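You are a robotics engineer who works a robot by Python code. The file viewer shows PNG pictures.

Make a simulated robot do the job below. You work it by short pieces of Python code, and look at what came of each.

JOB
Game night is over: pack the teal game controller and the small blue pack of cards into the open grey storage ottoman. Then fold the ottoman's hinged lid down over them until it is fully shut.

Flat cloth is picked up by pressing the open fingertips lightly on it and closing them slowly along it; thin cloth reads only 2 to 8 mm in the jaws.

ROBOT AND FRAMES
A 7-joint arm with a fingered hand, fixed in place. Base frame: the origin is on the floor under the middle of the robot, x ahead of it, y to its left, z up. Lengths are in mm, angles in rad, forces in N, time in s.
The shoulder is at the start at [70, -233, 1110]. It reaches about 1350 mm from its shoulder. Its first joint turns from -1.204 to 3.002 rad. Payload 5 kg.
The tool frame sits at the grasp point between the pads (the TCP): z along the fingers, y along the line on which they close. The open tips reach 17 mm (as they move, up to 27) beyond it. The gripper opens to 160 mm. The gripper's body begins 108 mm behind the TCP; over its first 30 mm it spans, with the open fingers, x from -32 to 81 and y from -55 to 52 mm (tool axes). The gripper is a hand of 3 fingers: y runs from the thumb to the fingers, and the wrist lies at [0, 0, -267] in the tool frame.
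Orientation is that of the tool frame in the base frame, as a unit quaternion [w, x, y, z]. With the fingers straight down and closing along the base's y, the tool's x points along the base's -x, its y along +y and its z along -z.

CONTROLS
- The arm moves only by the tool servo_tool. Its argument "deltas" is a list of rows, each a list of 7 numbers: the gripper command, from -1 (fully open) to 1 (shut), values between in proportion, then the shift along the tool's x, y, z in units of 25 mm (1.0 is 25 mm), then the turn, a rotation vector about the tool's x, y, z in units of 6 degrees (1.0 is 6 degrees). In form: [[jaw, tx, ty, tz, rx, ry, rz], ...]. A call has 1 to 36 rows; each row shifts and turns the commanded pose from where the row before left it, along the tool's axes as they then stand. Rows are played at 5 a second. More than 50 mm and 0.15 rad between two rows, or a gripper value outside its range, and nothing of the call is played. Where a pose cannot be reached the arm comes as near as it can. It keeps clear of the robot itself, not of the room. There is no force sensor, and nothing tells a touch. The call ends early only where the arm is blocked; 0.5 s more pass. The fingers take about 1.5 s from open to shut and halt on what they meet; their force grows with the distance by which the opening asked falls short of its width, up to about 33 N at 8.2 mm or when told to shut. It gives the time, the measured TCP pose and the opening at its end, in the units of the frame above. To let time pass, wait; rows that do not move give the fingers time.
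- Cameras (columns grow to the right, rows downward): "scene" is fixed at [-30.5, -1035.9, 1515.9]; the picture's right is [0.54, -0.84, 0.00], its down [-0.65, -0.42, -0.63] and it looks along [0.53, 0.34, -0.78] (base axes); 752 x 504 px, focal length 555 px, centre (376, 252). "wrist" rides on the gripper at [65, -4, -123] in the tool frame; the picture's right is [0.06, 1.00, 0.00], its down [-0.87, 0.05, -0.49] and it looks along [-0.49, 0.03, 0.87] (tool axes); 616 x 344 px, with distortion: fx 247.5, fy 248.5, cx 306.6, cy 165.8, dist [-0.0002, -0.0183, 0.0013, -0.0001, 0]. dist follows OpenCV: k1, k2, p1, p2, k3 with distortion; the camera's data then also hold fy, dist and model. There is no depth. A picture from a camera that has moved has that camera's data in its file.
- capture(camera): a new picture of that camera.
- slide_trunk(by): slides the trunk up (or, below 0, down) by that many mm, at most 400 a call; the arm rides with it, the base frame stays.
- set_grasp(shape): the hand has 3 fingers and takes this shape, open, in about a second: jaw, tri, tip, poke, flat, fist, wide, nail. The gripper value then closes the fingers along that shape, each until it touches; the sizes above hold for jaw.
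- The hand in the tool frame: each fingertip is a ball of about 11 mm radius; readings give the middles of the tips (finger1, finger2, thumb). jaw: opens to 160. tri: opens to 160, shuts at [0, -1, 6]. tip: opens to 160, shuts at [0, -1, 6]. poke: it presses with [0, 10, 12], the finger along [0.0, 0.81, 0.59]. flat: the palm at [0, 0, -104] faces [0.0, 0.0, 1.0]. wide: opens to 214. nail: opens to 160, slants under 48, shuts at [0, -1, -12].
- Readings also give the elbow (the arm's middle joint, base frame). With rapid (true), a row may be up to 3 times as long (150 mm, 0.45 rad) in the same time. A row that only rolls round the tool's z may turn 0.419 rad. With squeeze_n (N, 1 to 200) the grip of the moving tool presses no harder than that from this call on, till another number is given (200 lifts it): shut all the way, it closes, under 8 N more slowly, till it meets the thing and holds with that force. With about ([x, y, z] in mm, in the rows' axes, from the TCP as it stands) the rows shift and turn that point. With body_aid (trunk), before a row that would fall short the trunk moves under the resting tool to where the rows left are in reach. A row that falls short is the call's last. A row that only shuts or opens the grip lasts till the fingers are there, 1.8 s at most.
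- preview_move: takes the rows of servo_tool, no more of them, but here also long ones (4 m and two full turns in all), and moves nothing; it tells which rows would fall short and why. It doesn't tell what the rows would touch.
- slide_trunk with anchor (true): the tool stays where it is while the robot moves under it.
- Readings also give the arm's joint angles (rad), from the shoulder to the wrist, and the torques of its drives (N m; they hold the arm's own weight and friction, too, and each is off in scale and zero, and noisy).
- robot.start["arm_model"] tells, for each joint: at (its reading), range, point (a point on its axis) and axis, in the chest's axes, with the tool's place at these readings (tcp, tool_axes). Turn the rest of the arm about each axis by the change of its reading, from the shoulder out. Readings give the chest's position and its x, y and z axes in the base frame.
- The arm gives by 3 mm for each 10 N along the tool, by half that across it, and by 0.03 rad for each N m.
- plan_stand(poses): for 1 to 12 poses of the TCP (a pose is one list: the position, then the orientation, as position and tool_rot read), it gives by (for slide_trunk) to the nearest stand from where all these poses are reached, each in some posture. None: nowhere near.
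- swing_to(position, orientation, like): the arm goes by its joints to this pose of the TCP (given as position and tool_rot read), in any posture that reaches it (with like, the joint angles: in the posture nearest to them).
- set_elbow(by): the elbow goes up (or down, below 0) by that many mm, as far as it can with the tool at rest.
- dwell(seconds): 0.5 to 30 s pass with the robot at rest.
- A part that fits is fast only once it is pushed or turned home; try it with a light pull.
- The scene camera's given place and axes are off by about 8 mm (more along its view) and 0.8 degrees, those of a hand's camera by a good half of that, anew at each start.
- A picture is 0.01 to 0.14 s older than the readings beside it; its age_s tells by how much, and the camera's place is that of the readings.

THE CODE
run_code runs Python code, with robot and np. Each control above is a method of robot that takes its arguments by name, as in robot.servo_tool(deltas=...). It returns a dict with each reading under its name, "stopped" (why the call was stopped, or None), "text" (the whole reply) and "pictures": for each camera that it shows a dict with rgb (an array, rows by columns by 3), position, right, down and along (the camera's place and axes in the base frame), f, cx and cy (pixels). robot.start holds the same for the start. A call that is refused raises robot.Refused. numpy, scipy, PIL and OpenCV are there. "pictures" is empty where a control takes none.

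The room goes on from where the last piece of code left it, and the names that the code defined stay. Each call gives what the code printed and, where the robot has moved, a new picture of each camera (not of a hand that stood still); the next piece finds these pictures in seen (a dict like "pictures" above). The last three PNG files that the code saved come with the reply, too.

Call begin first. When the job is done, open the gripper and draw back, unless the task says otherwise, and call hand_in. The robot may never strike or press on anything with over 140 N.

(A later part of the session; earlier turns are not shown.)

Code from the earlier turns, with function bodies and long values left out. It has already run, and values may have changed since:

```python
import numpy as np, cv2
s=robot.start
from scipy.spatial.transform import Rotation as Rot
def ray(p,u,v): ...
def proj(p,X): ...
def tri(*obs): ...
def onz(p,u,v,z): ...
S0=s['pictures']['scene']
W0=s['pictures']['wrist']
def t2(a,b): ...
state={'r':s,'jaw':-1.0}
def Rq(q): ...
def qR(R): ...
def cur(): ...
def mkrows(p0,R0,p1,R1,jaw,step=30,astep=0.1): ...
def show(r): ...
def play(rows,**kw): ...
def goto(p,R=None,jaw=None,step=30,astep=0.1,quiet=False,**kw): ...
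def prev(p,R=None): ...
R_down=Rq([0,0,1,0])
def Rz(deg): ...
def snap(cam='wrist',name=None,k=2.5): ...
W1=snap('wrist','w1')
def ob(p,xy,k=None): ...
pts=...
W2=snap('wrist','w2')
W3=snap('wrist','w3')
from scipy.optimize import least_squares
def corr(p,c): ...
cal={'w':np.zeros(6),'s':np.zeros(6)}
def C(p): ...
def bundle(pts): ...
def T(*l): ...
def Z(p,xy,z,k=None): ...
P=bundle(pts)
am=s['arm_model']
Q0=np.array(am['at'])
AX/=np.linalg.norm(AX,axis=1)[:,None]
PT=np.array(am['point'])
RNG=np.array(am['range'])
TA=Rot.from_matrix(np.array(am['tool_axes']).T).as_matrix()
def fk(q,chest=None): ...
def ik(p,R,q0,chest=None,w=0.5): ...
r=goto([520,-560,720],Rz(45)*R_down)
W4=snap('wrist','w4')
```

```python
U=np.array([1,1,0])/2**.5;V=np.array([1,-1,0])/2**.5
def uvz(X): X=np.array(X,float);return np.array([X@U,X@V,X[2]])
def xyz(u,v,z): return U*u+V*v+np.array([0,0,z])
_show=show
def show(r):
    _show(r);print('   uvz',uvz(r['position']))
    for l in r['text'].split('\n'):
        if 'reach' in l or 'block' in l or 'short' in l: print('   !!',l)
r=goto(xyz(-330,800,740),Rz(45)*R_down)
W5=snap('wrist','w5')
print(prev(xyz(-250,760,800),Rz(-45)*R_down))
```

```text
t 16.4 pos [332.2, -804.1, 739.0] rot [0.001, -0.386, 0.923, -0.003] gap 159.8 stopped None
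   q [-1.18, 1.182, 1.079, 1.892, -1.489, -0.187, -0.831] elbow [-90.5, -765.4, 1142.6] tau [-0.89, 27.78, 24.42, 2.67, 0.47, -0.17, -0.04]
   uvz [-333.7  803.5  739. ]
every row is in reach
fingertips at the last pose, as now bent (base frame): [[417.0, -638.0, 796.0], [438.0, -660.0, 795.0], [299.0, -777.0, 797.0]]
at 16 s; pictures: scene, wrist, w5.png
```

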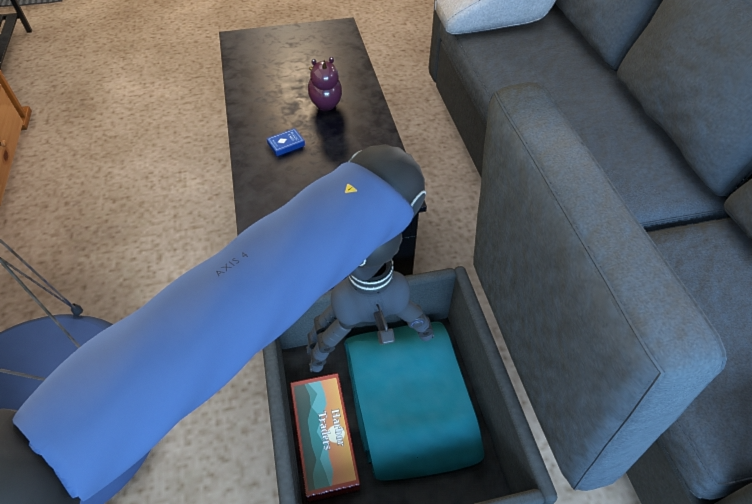

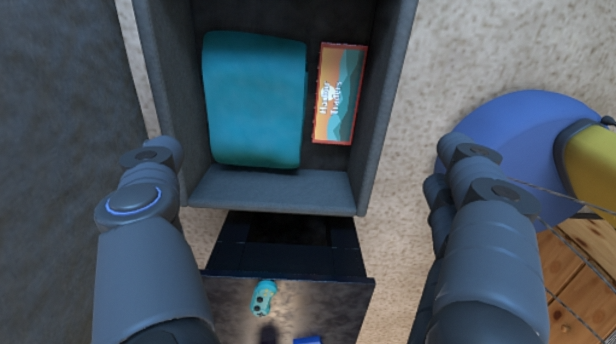

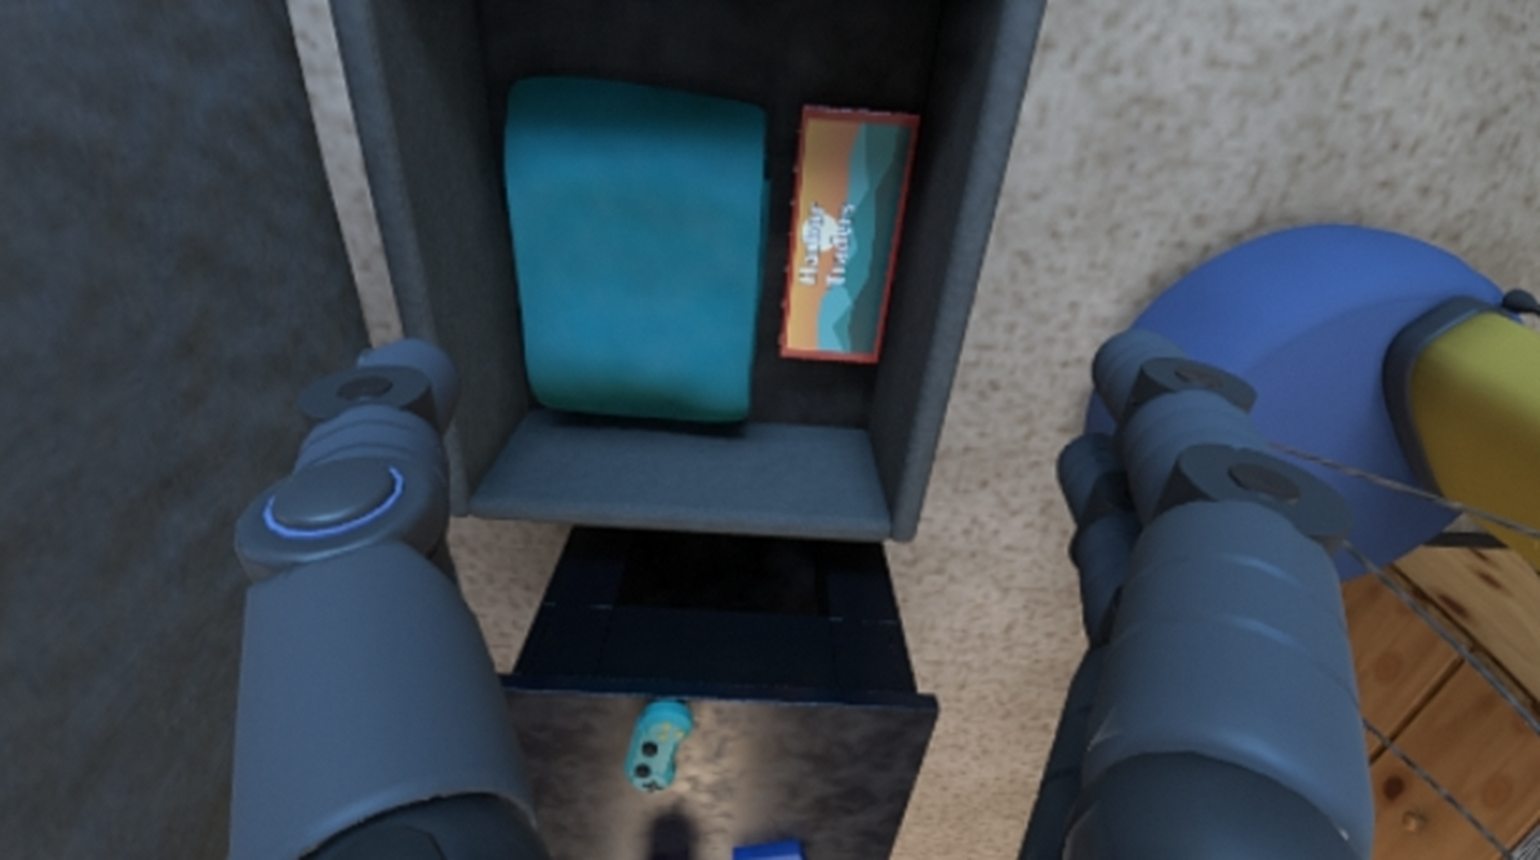

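```python
r=goto(xyz(-220,740,820),Rz(-45)*R_down)
W6=snap('wrist','w6')
print(prev(xyz(-220,760,1050),Rz(-45)*R_down))
r=goto(xyz(-220,760,1050),Rz(-45)*R_down)
W7=snap('wrist','w7')
```

```text
t 20.1 pos [370.9, -678.5, 821.7] rot [-0.002, 0.383, 0.924, -0.001] gap 159.8 stopped None
   q [-1.178, 1.293, 1.019, 2.124, -1.485, -0.185, 1.084] elbow [-37.9, -784.4, 1229.8] tau [4.5, 28.15, 23.05, 2.32, 0.53, 0.02, 0.04]
   uvz [-217.5  742.   821.7]
every row is in reach
fingertips at the last pose, as now bent (base frame): [[436.0, -618.0, 1044.0], [457.0, -639.0, 1044.0], [317.0, -757.0, 1046.0]]
STOPPED time_s: 22.5
position: [378.1, -682.8, 890.0]
tool_rot: [0.016, 0.383, 0.923, 0.016]
finger_gap: 159.8
shape: jaw
fingertips: [[15.3, 90.1, 5.5], [-16.1, 89.9, 5.9], [0.3, -91.2, 5.1]]
joint angles: [-1.18, 1.264, 1.077, 2.133, -1.489, -0.166, 1.059]
joint torques: [4.38, 26.74, 23.16, 1.22, 0.56, 0.04, 0.01]
elbow: [-51.6, -777.5, 1275.0]
joints allow a turn about the tool's z of: [0.0, 0.0]
trunk travel left (down, up): [-736.0, 204.0]
chest position: [0.6, -8.6, 1344.8]
chest axes: [[1.0, 0.0, -0.001], [0.0, 1.0, 0.0064], [0.001, -0.0064, 1.0]]
stopped in row 8: the arm was blocked; the commanded pose is now the measured one
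t 22.5 pos [378.1, -682.8, 890.0] rot [0.016, 0.383, 0.923, 0.016] gap 159.8 stopped stopped in row 8: the arm was blocked; the commanded pose is now the measured one
   q [-1.18, 1.264, 1.077, 2.133, -1.489, -0.166, 1.059] elbow [-51.6, -777.5, 1275.0] tau [4.38, 26.74, 23.16, 1.22, 0.56, 0.04, 0.01]
   uvz [-215.5  750.2  890. ]
   !! stopped in row 8: the arm was blocked; the commanded pose is now the measured one
at 23 s; pictures: scene, wrist, w6.png, w7.png
```

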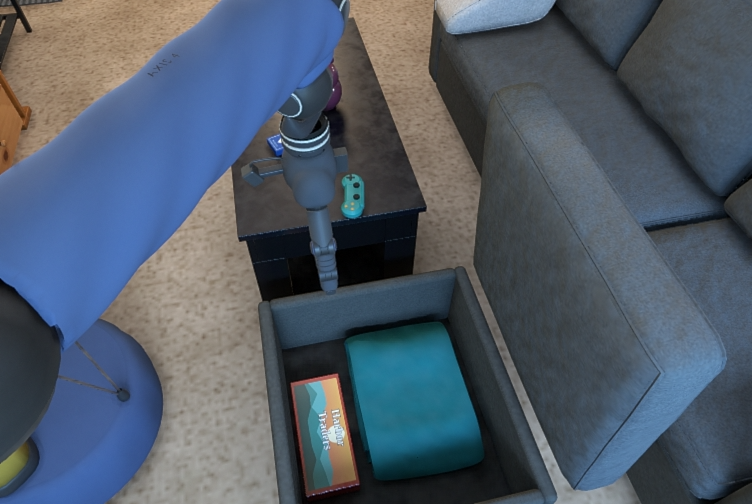

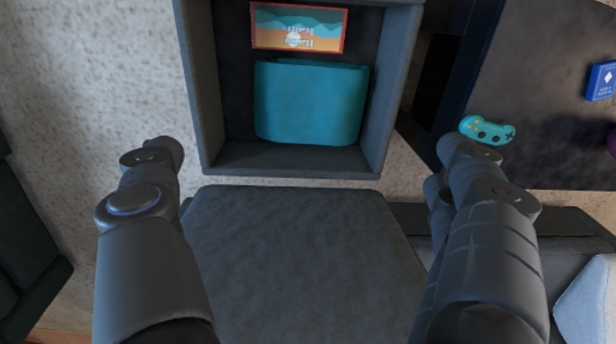

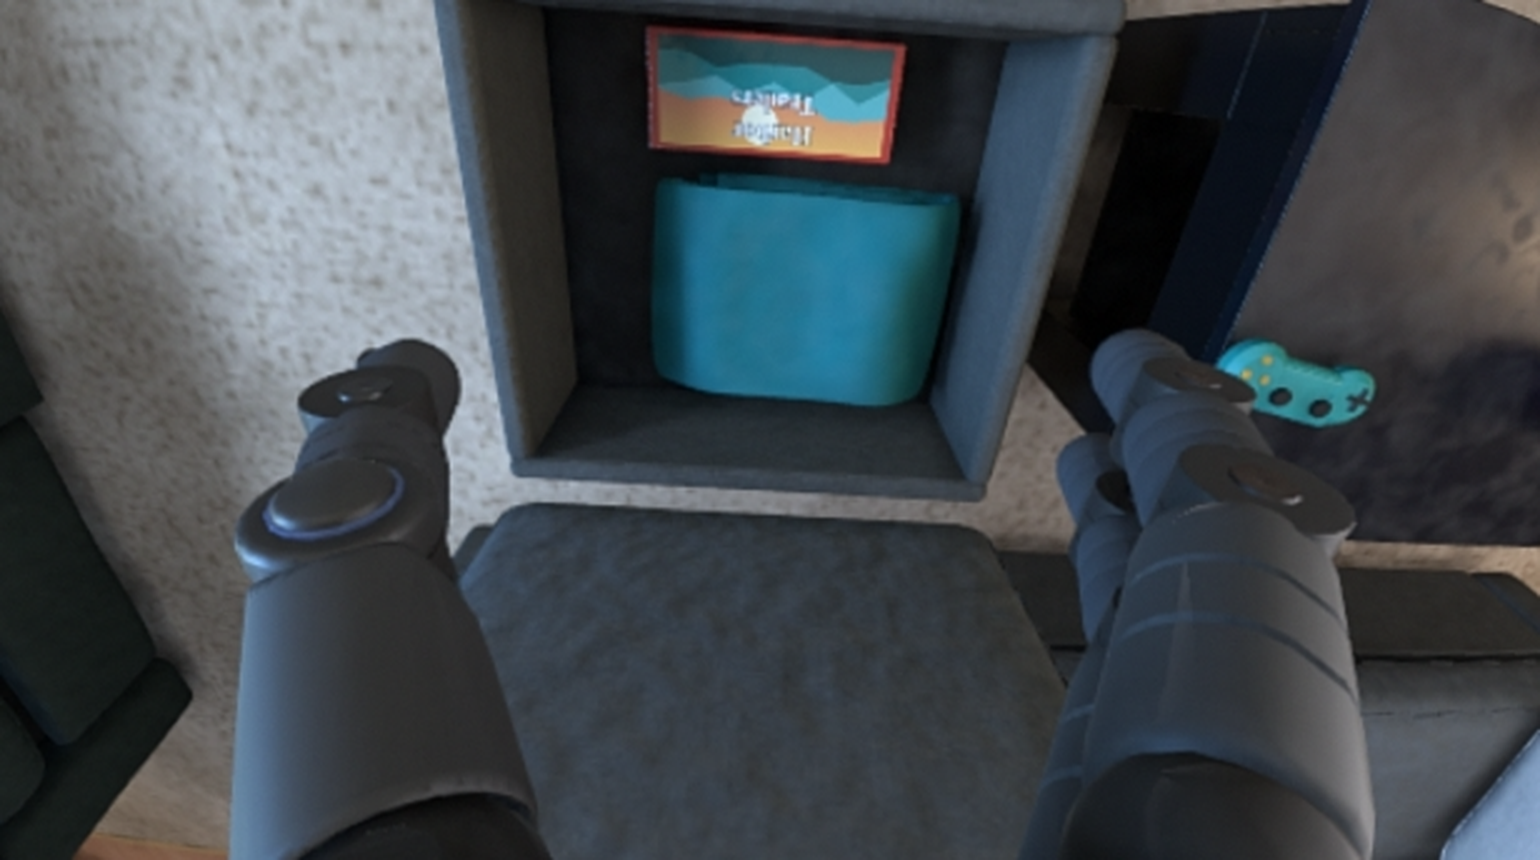

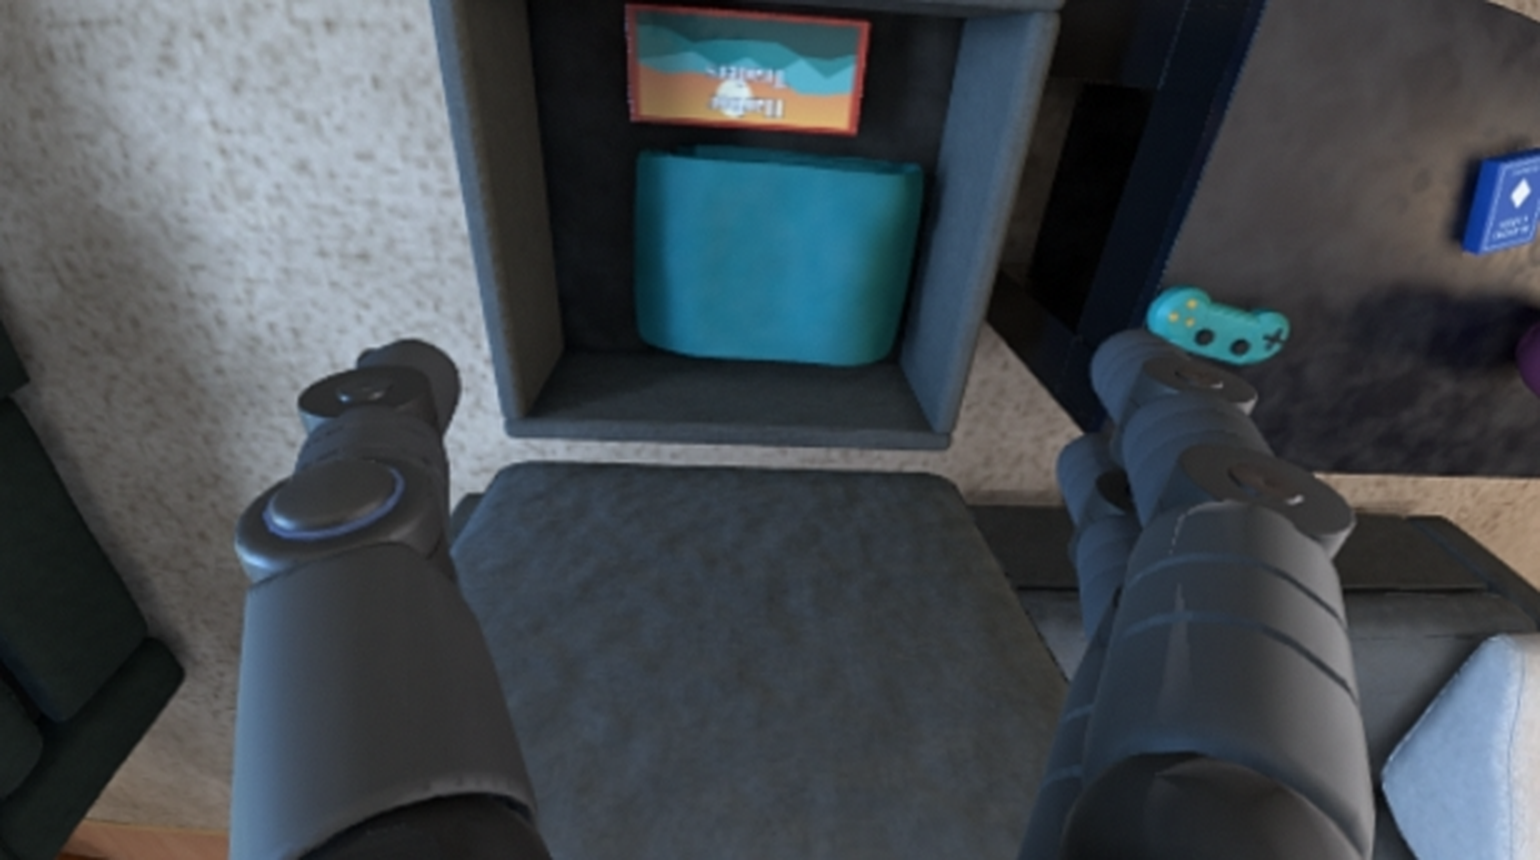

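```python
pts['dpad']+=[(W4,(593,604)),(W6,(1358,401)),(W7,(1274,339))]
pts['stick1']+=[(W4,(577,578)),(W5,(643,771)),(W6,(1321,408)),(W7,(1240,347))]
pts['stick2']+=[(W4,(583,540)),(W5,(650,748)),(W6,(1281,398)),(W7,(1205,337))]
pts['diamond']+=[(W4,(764,739)),(W7,(1520,193))]
pts['table near-left']+=[(W4,(970,490)),(W5,(938,711))]
pts['box far-right']+=[(W4,(758,91)),(W5,(781,356)),(W6,(890,163)),(W7,(857,134))]
pts['box far-left']=[(S0,(582,766)),(W0,(868,78)),(W4,(881,99)),(W5,(877,362)),(W6,(906,44)),(W7,(869,20))]
pts['box near-right']=[(S0,(719,968)),(W5,(804,106)),(W6,(650,147)),(W7,(630,121))]
pts['box near-left']=[(S0,(613,992)),(W5,(920,115)),(W6,(647,27)),(W7,(626,4))]
pts['floor far-left']=[(S0,(565,697)),(W0,(920,145)),(W4,(868,217)),(W5,(868,429)),(W6,(1007,42))]
pts['floor far-right']=[(S0,(897,636)),(W4,(455,194)),(W5,(531,409)),(W6,(930,402)),(W7,(899,364))]
pts['floor near-right']=[(W0,(455,78)),(W6,(579,384)),(W7,(565,350))]
pts['rim far-left']+=[(W4,(930,303)),(W5,(913,541))]
pts['rim far-right']+=[(W4,(330,270)),(W6,(984,499)),(W7,(948,447))]
pts['rim near-right']=[(S0,(1112,1000)),(W0,(352,80)),(W6,(513,474)),(W7,(507,434))]
P=bundle(pts)
for n in P: print(n,P[n],'uvz',uvz(P[n]),T(*pts[n])[1])
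```

```text
w [-0.63, 0.12, -0.17] [ -3.9 -10.1  -2.9] s [-0.37, 0.51, 0.07] [ 7.6 13.   3.8] rms 0.8021378007704137
table near-left [ 553.1 -266.   428.3] uvz [203.  579.2 428.3] [0.4, 3.7, 2.2, 0.9, 0.8, 2.2]
table near-right [ 904.4 -616.1  427.8] uvz [ 203.9 1075.2  427.8] [1.4, 8.0, 1.2, 5.5]
table far-right [1603.4   88.4  432.6] uvz [1196.2 1071.2  432.6] [1.1, 1.1]
dpad [ 861.5 -403.8  459. ] uvz [323.6 894.7 459. ] [2.2, 1.5, 1.2, 1.4, 0.8, 1.7, 1.1, 1.6]
btn [ 773.8 -463.   455.6] uvz [219.8 874.5 455.6] [3.8, 3.8, 0.2, 0.7]
stick1 [ 843.5 -434.7  461.9] uvz [289.1 903.8 461.9] [2.1, 1.3, 1.6, 1.4, 0.6, 0.8, 0.4, 1.1, 2.2]
stick2 [ 809.1 -458.1  460. ] uvz [248.2 896.1 460. ] [2.3, 1.0, 0.4, 1.3, 0.7, 0.8, 1.3, 1.8]
diamond [ 890.8 -143.7  446.9] uvz [528.3 731.5 446.9] [1.1, 2.1, 1.7, 2.1, 0.5, 1.6]
rim far-left [ 492.2 -352.5  271. ] uvz [ 98.8 597.3 271. ] [1.9, 2.5, 2.6, 1.8, 0.9]
rim far-right [ 892.7 -753.9  271.4] uvz [  98.2 1164.3  271.4] [3.2, 5.6, 1.1, 3.2, 3.6, 1.4]
box far-right [ 500.8 -592.2  105.6] uvz [-64.6 772.9 105.6] [1.9, 2.8, 1.5, 2.1, 1.2, 2.3, 1.8]
lid seam top far [ 882.9 -748.1  848.9] uvz [  95.4 1153.3  848.9] [0.8, 1.3, 0.6]
table far-left [1262.7  449.8  424.8] uvz [1210.9  574.8  424.8] [0.5, 0.5]
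card c1 [ 870.7 -101.3  449.6] uvz [544.  687.3 449.6] [1.6, 0.7, 2.1, 1.2]
card c2 [ 953.3 -141.   450.8] uvz [574.4 773.7 450.8] [1.4, 1.3, 1.3, 1.1]
horn [1092.  -162.   613.1] uvz [657.5 886.7 613.1] [1.6, 0.1, 1.5]
box far-left [ 407.6 -502.6  111.6] uvz [-67.1 643.6 111.6] [0.4, 1.9, 0.5, 1.6, 2.8, 2.2]
box near-right [ 289.  -804.2  113.8] uvz [-364.3  773.1  113.8] [0.7, 1.0, 2.2, 2.9]
box near-left [ 198.6 -713.8  112.8] uvz [-364.3  645.2  112.8] [1.0, 0.9, 1.3, 1.9]
floor far-left [ 492.9 -399.6   67.8] uvz [ 66.  631.1  67.8] [2.4, 5.0, 2.9, 2.2, 1.9]
floor far-right [ 852.3 -753.4   59.2] uvz [  69.9 1135.4   59.2] [1.8, 0.5, 1.4, 2.7, 3.1]
floor near-right [  448.5 -1140.1    85.2] uvz [-489.  1123.3   85.2] [1.3, 1.7, 2.9]
rim near-right [  448.5 -1197.7   270.4] uvz [-529.8 1164.1  270.4] [1.0, 4.4, 0.8, 3.3]
at 23 s; pictures: none, as the robot has not moved
```

```python
rng=np.random.default_rng(0)
def margin(q): return np.min(np.minimum(q-RNG[:,0],RNG[:,1]-q))
def allik(p,R,cz,n=14):
    out=[];ch=np.array([4,-4,cz])
    for i in range(n):
        q,e=ik(np.array(p,float),R,rng.uniform(RNG[:,0],RNG[:,1]),ch)
        if e<2 and not any(np.abs(q-o).max()<0.35 for o in out): out.append(q)
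    return [(q.round(2).tolist(),round(margin(q),2),fk(q,ch)[2][3].round(),fk(q,ch)[2][4].round()) for q in out]
for cz in [1110,900,700]:
  for p,yaw in [([890,-145,440],62),([820,-430,440],32),(xyz(-200,900,200),45)]:
    print(cz,p)
    for o in allik(p,Rz(yaw)*R_down,cz,10): print('    ',*o)
```

```text
1110 [890, -145, 440]
     [0.53, -0.1, 0.09, 1.22, -0.64, -1.79, -2.06] 0.22 [ 390. -180.  650.] [ 814. -197.  686.]
     [1.37, 0.35, -1.92, 1.12, -1.1, 0.01, -0.28] 0.36 [ 598. -390.  991.] [ 889. -144.  801.]
1110 [820, -430, 440]
     [1.32, 0.77, -1.84, 1.29, -1.09, -0.05, -0.03] 0.38 [ 483. -598.  999.] [ 822. -434.  801.]
     [1.49, -0.22, 2.17, 1.32, 0.95, 0.06, 1.44] 0.18 [ 623. -140. 1044.] [ 815. -433.  801.]
     [0.44, 0.04, 0.4, 1.38, -0.49, -1.84, -2.04] 0.17 [ 342. -273.  620.] [ 730. -438.  682.]
1110 [ 495.  -777.8  200. ]
     [0.41, 0.16, 1.09, 1.03, 0.97, -1.22, 1.91] 0.49 [ 308. -356.  616.] [ 533. -698.  499.]
     [0.44, 1.11, -1.2, 1.08, -0.77, -0.06, -0.94] 0.7 [ 206. -720.  867.] [ 494. -784.  561.]
900 [890, -145, 440]
     [1.72, 0.39, -2.09, 1.38, -1.13, 0.23, -0.08] 0.33 [ 600. -415.  965.] [ 872. -134.  799.]
900 [820, -430, 440]
     [1.85, -0.23, 2.28, 1.56, 0.93, 0.28, 1.26] 0.17 [ 611. -131. 1031.] [ 795. -436.  797.]
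     [1.74, 0.83, -2.08, 1.53, -1.19, 0.13, 0.13] 0.28 [ 471. -625.  953.] [ 812. -420.  800.]
     [-1.15, 2.47, 0.55, 1.58, -0.81, 0.33, 0.31] 0.0 [ 499. -562. 1060.] [ 797. -410.  796.]
900 [ 495.  -777.8  200. ]
     [0.64, 1.42, -1.27, 1.51, -0.94, -0.08, -0.75] 0.53 [ 153. -781.  814.] [ 495. -785.  561.]
     [0.08, 0.33, 0.62, 1.52, 0.81, -1.88, 2.48] 0.12 [ 145. -438.  384.] [ 484. -689.  438.]
     [1.35, 0.28, 2.13, 1.49, 1.06, -0.17, 0.57] 0.4 [ 586. -419.  770.] [ 510. -781.  560.]
700 [890, -145, 440]
     [2.03, 0.37, -2.21, 1.45, -1.16, 0.48, -0.04] 0.3 [ 560. -404.  922.] [ 852. -123.  790.]
700 [820, -430, 440]
     [2.12, 0.79, -2.28, 1.59, -1.26, 0.37, 0.16] 0.2 [ 439. -609.  900.] [ 797. -404.  794.]
     [2.14, -0.22, 2.3, 1.63, 0.96, 0.52, 1.22] 0.18 [ 551. -133.  981.] [ 774. -440.  788.]
     [-0.88, 2.46, 0.57, 1.62, -1.03, 0.49, 0.25] 0.11 [ 438. -568.  965.] [ 788. -399.  790.]
700 [ 495.  -777.8  200. ]
     [-0.38, 1.85, -0.28, 1.76, -0.87, 0.14, -0.53] 0.6 [ 159. -773.  826.] [ 492. -765.  560.]
     [1.78, 0.31, 2.09, 1.75, 0.97, 0.1, 0.32] 0.47 [ 588. -434.  797.] [ 486. -773.  560.]
at 23 s; pictures: none, as the robot has not moved
```

```python
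tgt=np.array([720,-400,780.]);Rt=Rz(35)*R_down
q,e=ik(tgt,Rt,np.array([1.32,0.77,-1.84,1.29,-1.09,-0.05,-0.03]));print(q.round(2).tolist(),e)
q0=np.array(state['r']['joint angles'])
for t in np.linspace(0,1,9):
    p,R,J=fk(q0+(q-q0)*t);print(round(t,2),uvz(p),'elbow',J[3],'wrist',uvz(J[5]))
try:
    r=robot.swing_to(position=tgt.tolist(),orientation=qR(Rt),like=q.tolist());state['r']=r;show(r);print(r['text'])
except robot.Refused as ex: print('refused',ex)
```

```text
[1.53, 0.92, -1.97, 1.72, -1.14, -0.08, 0.17] 0.0005200474937761594
0.0 [-215.9  747.9  898.8] elbow [ -52.  -781.1 1280.6] wrist [-224.3  740.  1165.3]
0.12 [-166.2  723.4  834.9] elbow [ -38.4 -772.  1215. ] wrist [-202.4  740.5 1098.6]
0.25 [-87.9 696.5 780.6] elbow [   1.9 -759.8 1153.6] wrist [-148.5  738.3 1036.9]
0.38 [  6.3 668.9 743.4] elbow [  66.8 -744.9 1107.6] wrist [-69.6 733.3 990.9]
0.5 [ 99.3 644.9 724.2] elbow [ 149.6 -727.9 1086.6] wrist [ 20.8 725.7 966. ]
0.62 [175.6 633.  718.6] elbow [ 240.  -710.  1097.3] wrist [106.9 719.3 961.5]
0.75 [224.7 646.1 722.6] elbow [ 325.8 -692.2 1141.8] wrist [175.1 721.9 973.4]
0.88 [242.3 697.4 738.9] elbow [ 394.7 -675.8 1217.8] wrist [ 216.7  743.7 1000.3]
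1.0 [226.3 792.  780. ] elbow [ 435.5 -661.5 1318.6] wrist [ 226.3  792.  1046.7]
t 35.2 pos [720.3, -400.2, 780.1] rot [0.0, -0.303, 0.953, 0.003] gap 159.8 stopped None
   q [1.578, 0.925, -2.012, 1.745, -1.136, -0.072, 0.19] elbow [432.1, -661.3, 1321.5] tau [35.12, -1.16, 22.27, -0.9, 0.44, 0.06, 0.0]
   uvz [226.3 792.3 780.1]
time_s: 35.2
position: [720.3, -400.2, 780.1]
tool_rot: [0.0, -0.303, 0.953, 0.003]
finger_gap: 159.8
shape: jaw
fingertips: [[15.3, 90.1, 5.5], [-16.1, 89.9, 5.9], [0.3, -91.2, 5.1]]
joint angles: [1.578, 0.925, -2.012, 1.745, -1.136, -0.072, 0.19]
joint torques: [35.12, -1.16, 22.27, -0.9, 0.44, 0.06, 0.0]
elbow: [432.1, -661.3, 1321.5]
trunk travel left (down, up): [-736.0, 204.0]
chest position: [5.8, -6.4, 1339.2]
chest axes: [[1.0, 0.0001, -0.0043], [0.0, 1.0, 0.005], [0.0043, -0.005, 1.0]]
at 35 s; pictures: scene, wrist
```

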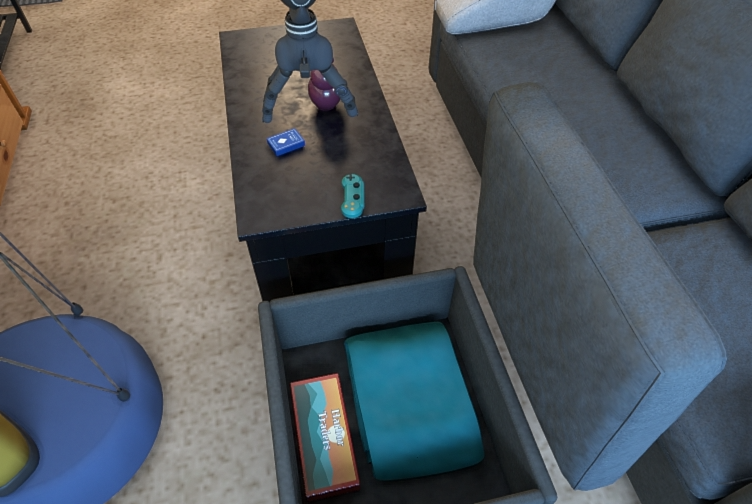

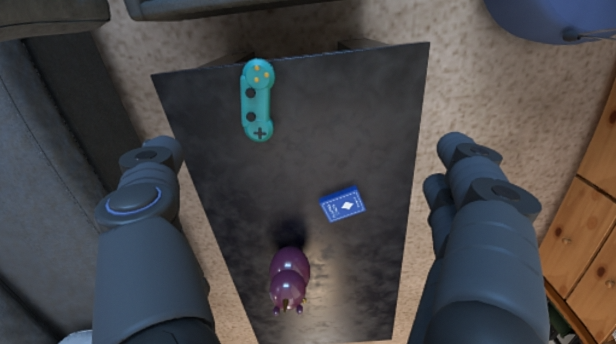

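```python
for n,c in [('end btn',(712,139)),('end dpad',(711,377)),('left mid',(660,270)),('right mid',(743,270)),('left a',(658,205)),('left b',(663,325)),('right a',(743,232)),('right b',(743,305)),('lobe a',(758,186)),('lobe b',(752,340))]:
    print(n,Z(W2,c,445))
r=robot.slide_trunk(by=-200);state['r']=r;show(r)
r=goto([816,-436,560],Rz(35)*R_down,jaw=-0.3)
W8=snap('wrist','w8')
```

```text
end btn [ 755.7 -477.7  445. ]
end dpad [ 887.  -392.4  445. ]
left mid [ 841.3 -462.1  445. ]
right mid [ 809.6 -418.2  445. ]
left a [ 806.8 -484.2  445. ]
left b [ 873.1 -440.8  445. ]
right a [ 789.5 -432.1  445. ]
right b [ 829.3 -404.6  445. ]
lobe a [ 761.4 -440.4  445. ]
lobe b [ 846.5 -385.1  445. ]
t 38.1 pos [720.0, -400.1, 579.8] rot [0.001, -0.302, 0.953, 0.0] gap 159.8 stopped None
   q [1.574, 0.923, -2.011, 1.745, -1.14, -0.079, 0.192] elbow [435.5, -662.9, 1127.8] tau [35.15, -0.64, 22.51, -1.5, 0.42, 0.05, -0.07]
   uvz [226.2 792.  579.8]
t 39.5 pos [815.6, -437.2, 559.4] rot [-0.003, -0.298, 0.954, 0.002] gap 103.9 stopped None
   q [1.538, 0.817, -2.005, 1.435, -1.115, 0.038, 0.024] elbow [480.4, -620.3, 1114.5] tau [40.7, 3.5, 22.0, -3.69, 0.27, -0.12, 0.08]
   uvz [267.6 885.9 559.4]
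at 39 s; pictures: scene, wrist, w8.png
```

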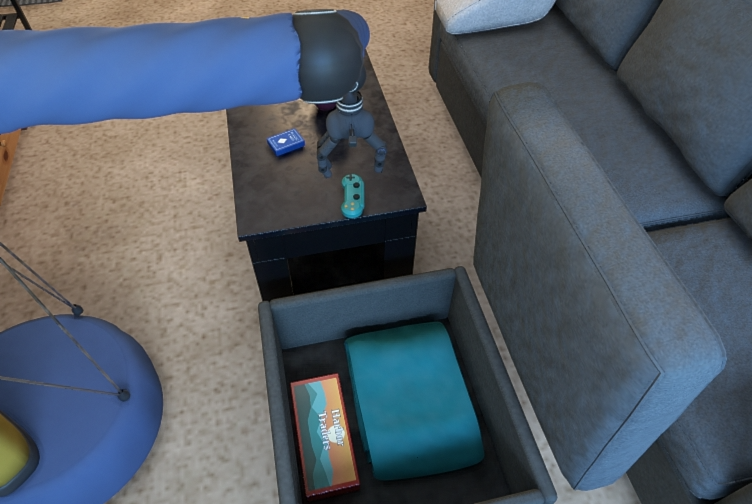

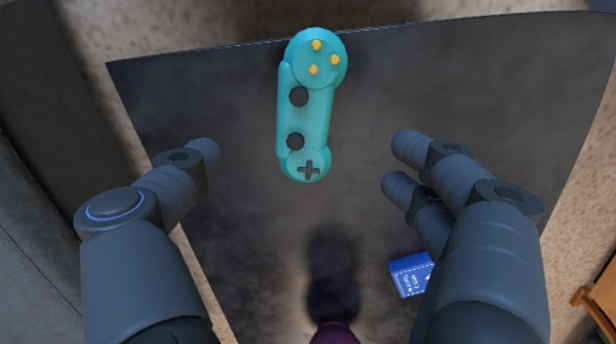

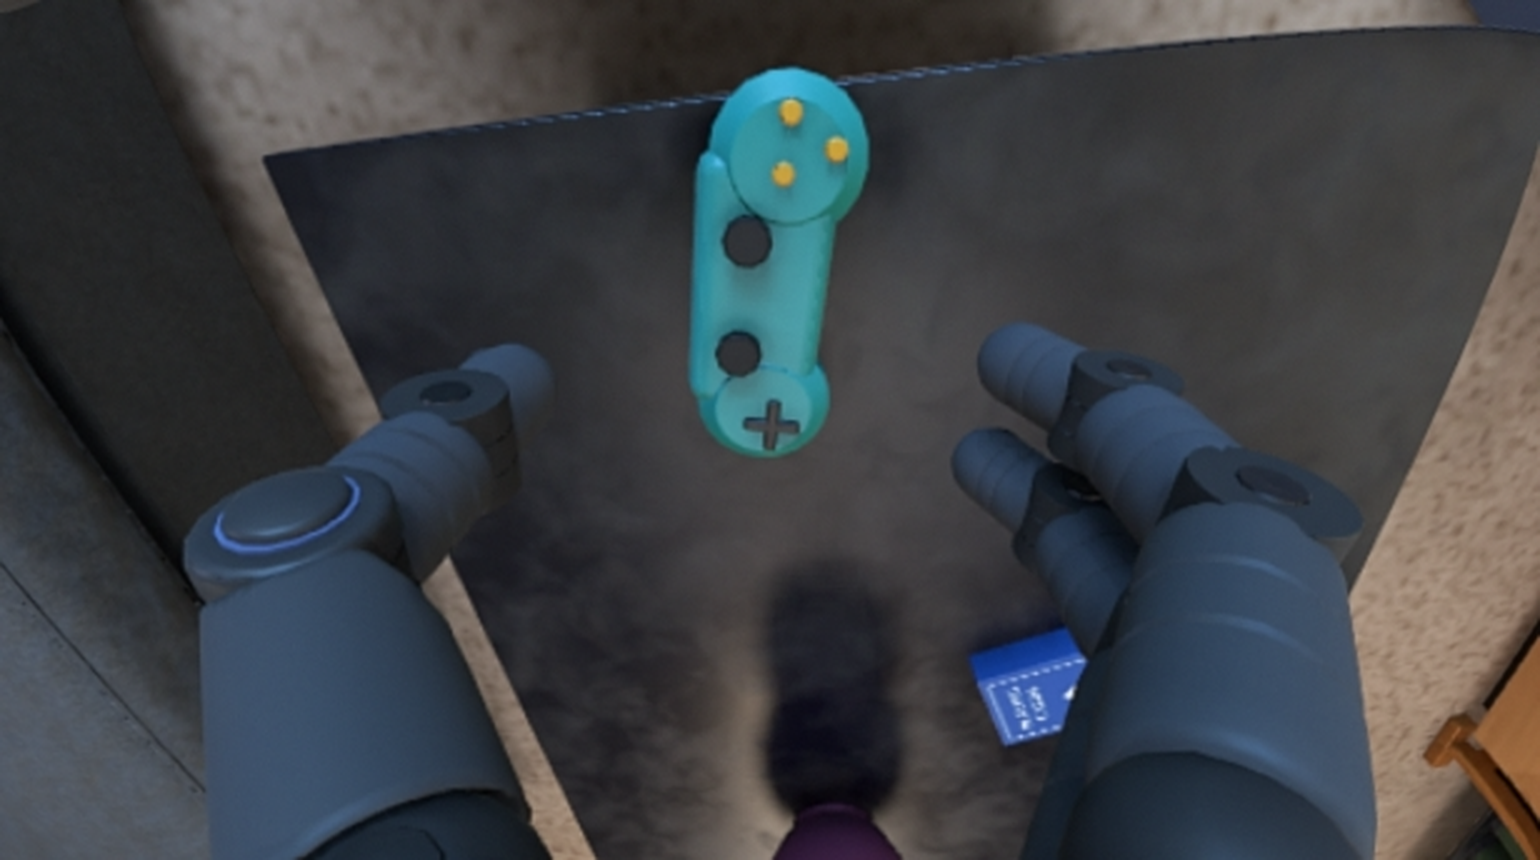

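```python
print(r['fingertips'])
p0,R0=cur()
tips=p0+R0.apply(np.array(r['fingertips']))
print('raw',(proj(W8,tips)+.5)*2.5-.5);print('cal',(proj(C(W8),tips)+.5)*2.5-.5)
pts['dpad']+=[(W8,(772,425))];pts['stick1']+=[(W8,(738,354))];pts['stick2']+=[(W8,(747,241))]
pts['table near-right']+=[(W8,(264,158))];pts['card c2']+=[(W8,(1005,746))]
pts['b1']=[(W2,(706,167)),(W8,(791,111)),(W4,(604,502)),(W7,(1174,317))]
pts['b2']=[(W2,(735,185)),(W8,(837,149)),(W4,(622,516)),(W7,(1191,304))]
pts['b3']=[(W2,(706,201)),(W8,(783,174)),(W4,(601,520)),(W7,(1191,322))]
pts.pop('btn')
P=bundle(pts)
for n in ['dpad','stick1','stick2','b1','b2','b3','table near-right','table near-left','diamond','card c1','card c2']: print(n,P[n],T(*pts[n])[1])
print('cal',(proj(C(W8),tips)+.5)*2.5-.5)
for n,c in [('end btn',(792,68)),('end dpad',(764,457)),('left a',(696,175)),('left b',(690,380)),('right a',(835,228)),('right b',(818,360)),('lobe a',(869,155)),('lobe b',(829,402))]:
    print(n,Z(W8,c,443))
```

```text
[[14.9, 60.3, 6.4], [-15.5, 60.0, 6.0], [-0.4, -66.6, 5.1]]
raw [[1035.1  333.2]
 [1001.1  447.4]
 [ 477.1  364.9]]
cal [[1045.2  372.8]
 [1010.   480.5]
 [ 497.6  401.5]]
w [-0.78, 0.33, -0.17] [ -6.6 -11.8  -3. ] s [-0.27, 0.4, 0.1] [11.  15.2  4.6] rms 0.8651380978787088
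dpad [ 861. -404.  461.] [1.7, 1.0, 1.4, 1.7, 1.2, 2.3, 1.3, 1.1, 1.0]
stick1 [ 843.5 -434.9  462.9] [1.7, 0.9, 1.7, 1.8, 1.0, 1.6, 0.4, 1.8, 1.6, 0.6]
stick2 [ 808.3 -458.2  461.3] [1.8, 0.4, 0.6, 2.0, 1.4, 0.6, 1.4, 1.3, 0.6]
b1 [ 767.2 -472.8  458.7] [1.2, 1.7, 0.2, 1.1]
b2 [ 766.3 -453.8  459.1] [0.5, 1.9, 0.9, 1.8]
b3 [ 783.5 -462.3  458.2] [1.0, 1.3, 0.6, 0.8]
table near-right [ 903.5 -616.7  429.4] [1.1, 8.4, 1.3, 4.9, 2.2]
table near-left [ 553.2 -267.2  429. ] [0.3, 3.5, 2.5, 0.3, 0.7, 2.3]
diamond [ 891.1 -143.9  447.5] [0.8, 2.3, 1.3, 2.6, 0.4, 0.7]
card c1 [ 870.8 -102.   450.1] [1.1, 0.9, 1.8, 1.6]
card c2 [ 953.6 -142.1  452.9] [1.6, 1.2, 0.6, 1.9, 2.0]
cal [[1053.8  378.5]
 [1017.6  485.3]
 [ 506.7  407.1]]
end btn [ 756.7 -478.8  443. ]
end dpad [ 885.3 -388.5  443. ]
left a [ 804.6 -484.3  443. ]
left b [ 874.  -438.2  443. ]
right a [ 787.2 -432.1  443. ]
right b [ 832.7 -401.2  443. ]
lobe a [ 760.4 -439.8  443. ]
lobe b [ 844.9 -384.1  443. ]
at 39 s; pictures: none, as the robot has not moved
```

```python
Rc=Rz(34)*R_down
r=goto([824,-439,500],Rc,jaw=-0.1,step=15)
for z in [470,458,454,451]:
    r=goto([824,-439,z],Rc,step=8);print('   tips',r['fingertips'])
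W9=snap('wrist','w9')
```

```text
t 41.1 pos [822.4, -438.7, 501.6] rot [0.001, -0.294, 0.956, -0.002] gap 87.4 stopped None
   q [1.489, 0.778, -2.046, 1.368, -1.037, 0.033, 0.021] elbow [486.3, -603.8, 1084.4] tau [42.03, 4.26, 20.02, -4.69, 0.44, -0.08, 0.06]
   uvz [271.3 891.7 501.6]
t 42.2 pos [826.4, -438.1, 469.9] rot [0.0, -0.294, 0.956, -0.002] gap 87.5 stopped None
   q [1.443, 0.754, -2.044, 1.316, -1.005, 0.033, 0.003] elbow [494.9, -591.2, 1061.7] tau [42.57, 5.85, 20.1, -4.23, 0.42, -0.11, 0.22]
   uvz [274.6 894.1 469.9]
   tips [[14.9, 54.1, 6.2], [-15.8, 53.9, 6.4], [-0.1, -56.6, 5.3]]
t 42.9 pos [823.8, -438.2, 463.1] rot [0.002, -0.29, 0.957, 0.006] gap 87.3 stopped None
   q [1.428, 0.756, -2.037, 1.304, -0.99, 0.044, -0.003] elbow [494.4, -594.0, 1056.1] tau [34.36, 5.83, 14.82, -3.61, 0.34, -0.02, -0.01]
   uvz [272.7 892.4 463.1]
   tips [[14.9, 54.1, 6.2], [-15.8, 53.9, 6.4], [-0.1, -56.6, 5.3]]
t 43.6 pos [825.0, -439.1, 460.5] rot [0.0, -0.292, 0.957, 0.003] gap 86.7 stopped None
   q [1.424, 0.747, -2.037, 1.288, -0.995, 0.047, -0.01] elbow [496.1, -591.4, 1053.4] tau [23.64, 0.4, 7.18, -3.56, 1.74, -0.78, 0.14]
   uvz [272.9 893.9 460.5]
   tips [[15.0, 55.7, 5.9], [-14.9, 54.9, 6.3], [0.4, -54.8, 5.0]]
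t 44.5 pos [825.1, -439.0, 460.8] rot [-0.003, -0.291, 0.957, 0.004] gap 87.5 stopped None
   q [1.419, 0.74, -2.037, 1.272, -1.0, 0.059, -0.017] elbow [501.1, -588.2, 1053.3] tau [12.16, -2.26, 0.0, -3.1, 3.31, -1.28, 0.04]
   uvz [273.  893.9 460.8]
   tips [[15.3, 55.1, 6.0], [-15.2, 54.7, 5.1], [0.4, -54.8, 5.0]]
at 44 s; pictures: scene, wrist, w9.png
```

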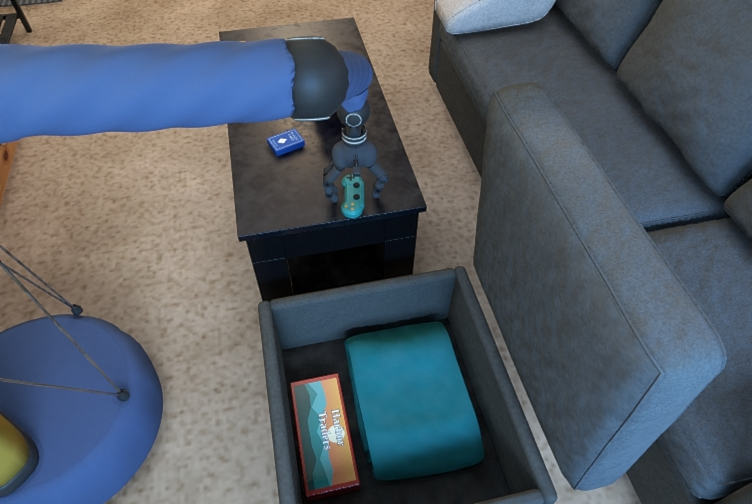

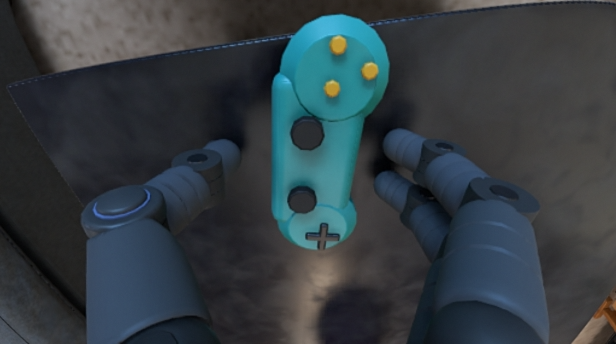

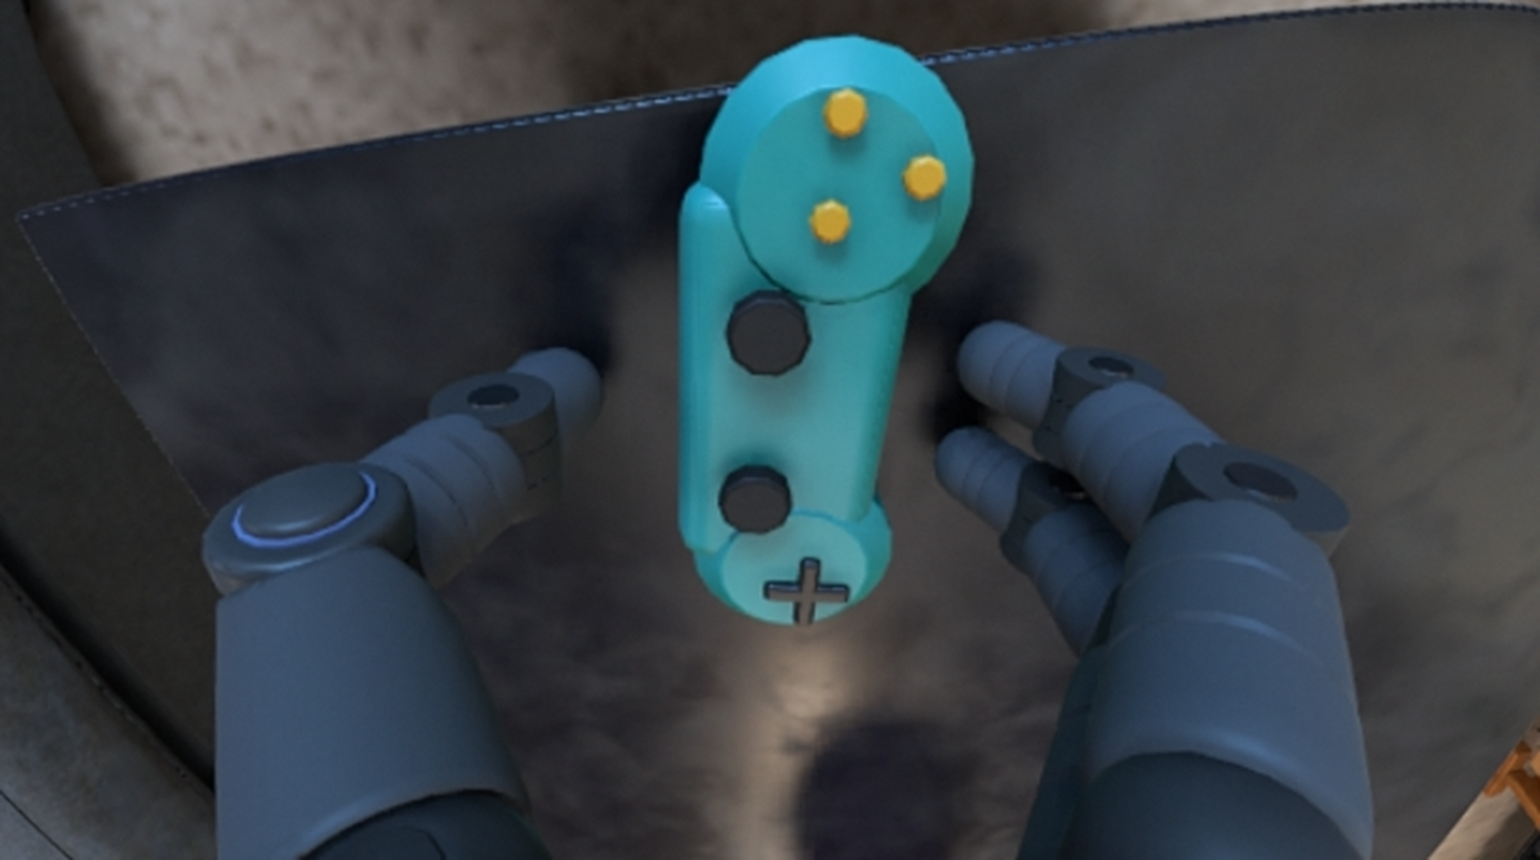

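```python
r=play([[-0.1,0,0,-0.6,0,0,0],[-0.1,0,0,-0.6,0,0,0]]);show(r);print(r['fingertips'])
W10=snap('wrist','w10')
pts['dpad']+=[(W9,(806,595))];pts['stick1']+=[(W9,(754,501))];pts['stick2']+=[(W9,(767,335))]
pts['b1']+=[(W9,(847,112))];pts['b2']+=[(W9,(926,177))];pts['b3']+=[(W9,(830,221))];pts['table near-right']+=[(W9,(17,216))]
P=bundle(pts)
for n in ['dpad','stick1','stick2','b1','b2','b3','table near-right','table near-left','diamond','card c1','card c2']: print(n,P[n],T(*pts[n])[1])
```

```text
t 45.4 pos [820.5, -438.7, 468.1] rot [-0.002, -0.291, 0.957, -0.004] gap 89.6 stopped None
   q [1.452, 0.756, -2.054, 1.33, -1.007, 0.031, 0.017] elbow [497.7, -594.2, 1063.2] tau [41.27, 4.22, 20.09, -4.0, 0.36, -0.05, 0.09]
   uvz [270.  890.4 468.1]
[[15.7, 53.4, 7.0], [-14.9, 51.9, 6.8], [-0.3, -56.7, 6.0]]
w [-0.66, 0.16, -0.24] [ -3.6 -11.2  -2.7] s [-0.38, 0.49, 0.02] [ 7.6 13.1  3.7] rms 0.9439352623976981
dpad [ 860.8 -403.1  459.9] [1.7, 1.8, 1.3, 1.5, 1.0, 2.4, 0.8, 1.5, 2.0, 1.0]
stick1 [ 843.1 -434.1  461.5] [1.9, 1.5, 1.7, 1.4, 1.1, 1.3, 0.5, 1.5, 1.8, 1.6, 0.8]
stick2 [ 808.  -457.6  459.6] [2.0, 1.1, 0.7, 1.6, 1.2, 0.9, 1.5, 1.4, 1.7, 0.5]
b1 [ 765.9 -472.2  458.6] [1.4, 2.3, 0.1, 1.7, 0.6]
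b2 [ 765.  -453.1  458.6] [0.7, 2.6, 0.8, 2.3, 0.4]
b3 [ 782.5 -461.7  457.2] [1.1, 2.0, 0.6, 1.3, 0.6]
table near-right [ 901.3 -614.6  432.7] [1.1, 9.3, 1.3, 4.5, 1.5, 2.9]
table near-left [ 552.1 -266.1  427.8] [0.1, 3.6, 2.6, 0.3, 0.9, 1.9]
diamond [ 889.9 -143.2  446.2] [1.0, 2.3, 1.4, 2.2, 0.5, 1.1]
card c1 [ 869.8 -101.   448.9] [1.4, 0.8, 1.8, 1.3]
card c2 [ 952.  -141.5  452.5] [1.9, 1.0, 0.7, 1.4, 1.9]
at 45 s; pictures: scene, wrist, w10.png
```

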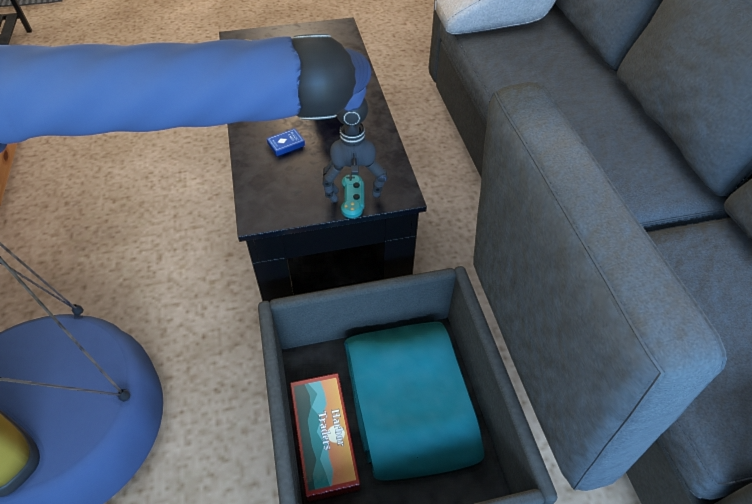

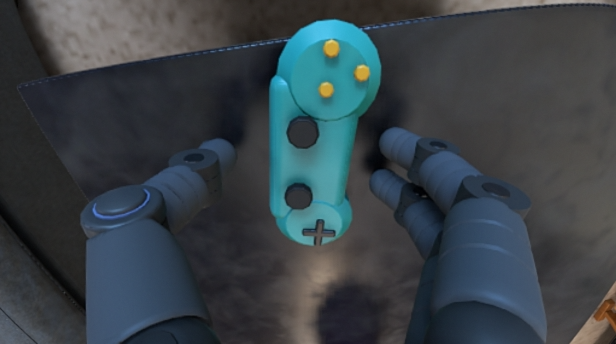

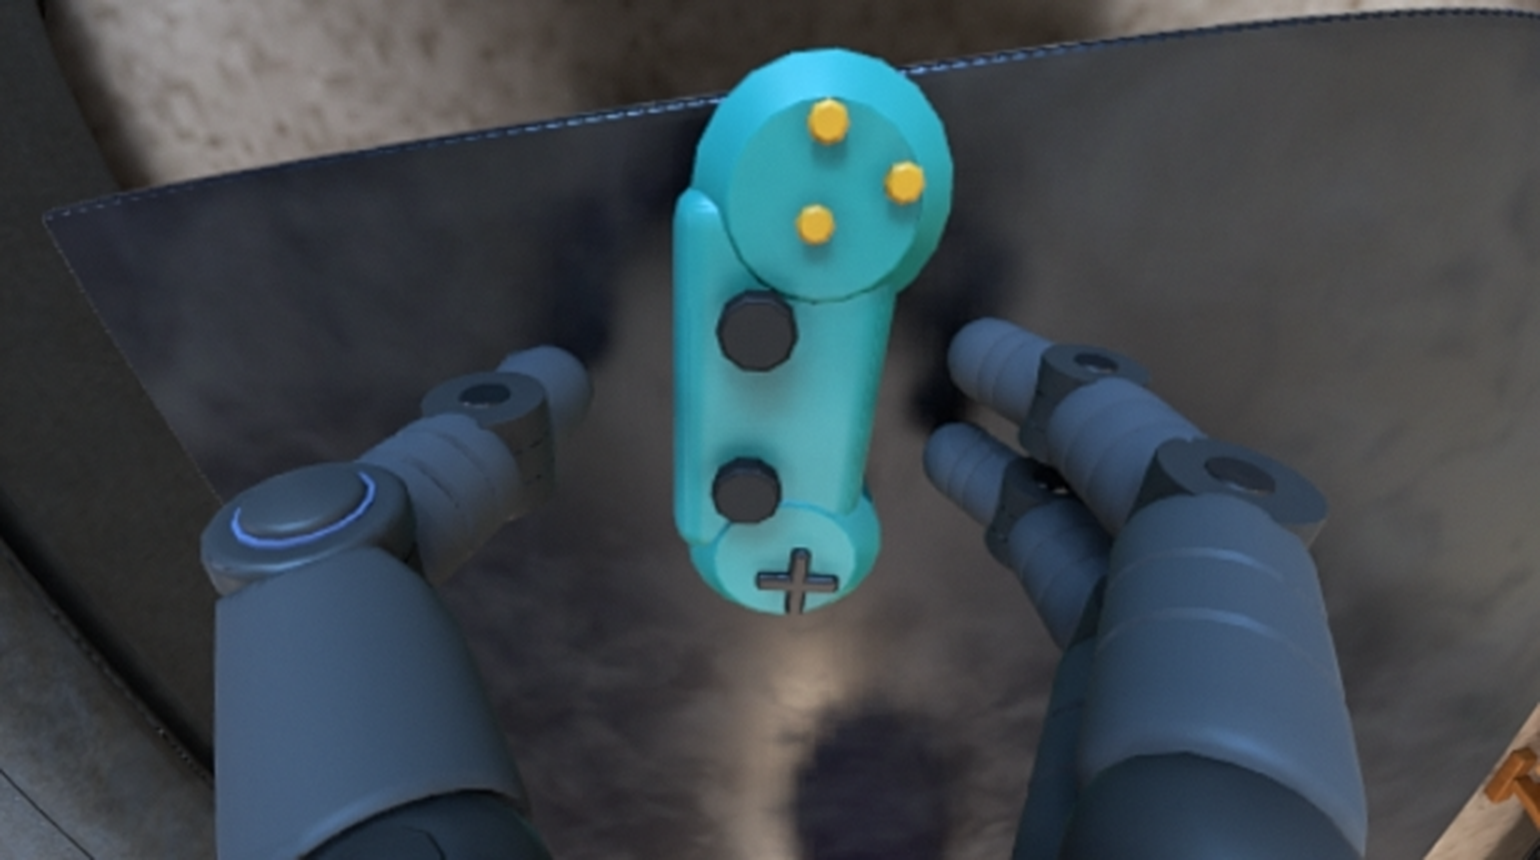

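```python
def rel(d,jaw=None,step=20,quiet=False,**kw):
    p0,R0=cur()
    return goto(p0+np.array(d,float),R0,jaw=jaw,step=step,quiet=quiet,**kw)
def grip(j,n=1,**kw):
    state['jaw']=j
    r=play([[j,0,0,0,0,0,0]]*n,**kw);show(r);print('   tips',r['fingertips']);return r
tipobs=[(W10,np.array(state['r']['fingertips']),cur(),[(990,360),(962,460),(550,388)])]
r=goto([823.5,-438,465.5],Rc)
for j in [0.05,0.2]: r=grip(j,squeeze_n=22)
r=grip(1.0,2)
W11=snap('wrist','w11')
```

```text
t 45.9 pos [825.4, -438.9, 465.8] rot [0.002, -0.295, 0.955, -0.003] gap 88.7 stopped None
   q [1.449, 0.752, -2.054, 1.319, -0.998, 0.033, 0.003] elbow [496.9, -594.6, 1059.4] tau [41.77, 6.39, 20.62, -2.12, 0.53, -0.2, 0.08]
   uvz [273.3 894.  465.8]
t 47.0 pos [825.3, -438.9, 465.8] rot [0.0, -0.295, 0.955, -0.003] gap 75.0 stopped None
   q [1.449, 0.752, -2.054, 1.321, -0.997, 0.031, 0.003] elbow [496.9, -594.6, 1059.4] tau [41.81, 4.76, 20.43, -4.46, 0.54, -0.03, -0.03]
   uvz [273.2 893.9 465.8]
   tips [[15.3, 48.3, 6.5], [-15.3, 48.4, 6.7], [0.3, -50.2, 5.6]]
t 47.8 pos [825.3, -438.8, 465.6] rot [0.0, -0.295, 0.955, -0.003] gap 64.6 stopped None
   q [1.449, 0.752, -2.054, 1.321, -0.997, 0.031, 0.003] elbow [496.9, -594.6, 1059.4] tau [41.98, 4.94, 19.55, -3.55, 0.64, -0.04, -0.1]
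   uvz [273.3 893.9 465.6]
   tips [[14.5, 43.8, 6.4], [-15.3, 43.2, 5.8], [0.6, -43.6, 5.0]]
t 49.2 pos [825.2, -439.1, 465.1] rot [0.0, -0.295, 0.955, -0.003] gap 51.1 stopped None
   q [1.447, 0.752, -2.054, 1.321, -0.997, 0.031, 0.003] elbow [496.9, -594.6, 1059.4] tau [42.31, 5.68, 21.89, -3.1, 0.41, -0.14, 0.04]
   uvz [273.  894.  465.1]
   tips [[15.3, 37.2, 6.2], [-15.0, 36.1, 6.5], [0.0, -35.9, 3.7]]
at 49 s; pictures: scene, wrist, w11.png
```

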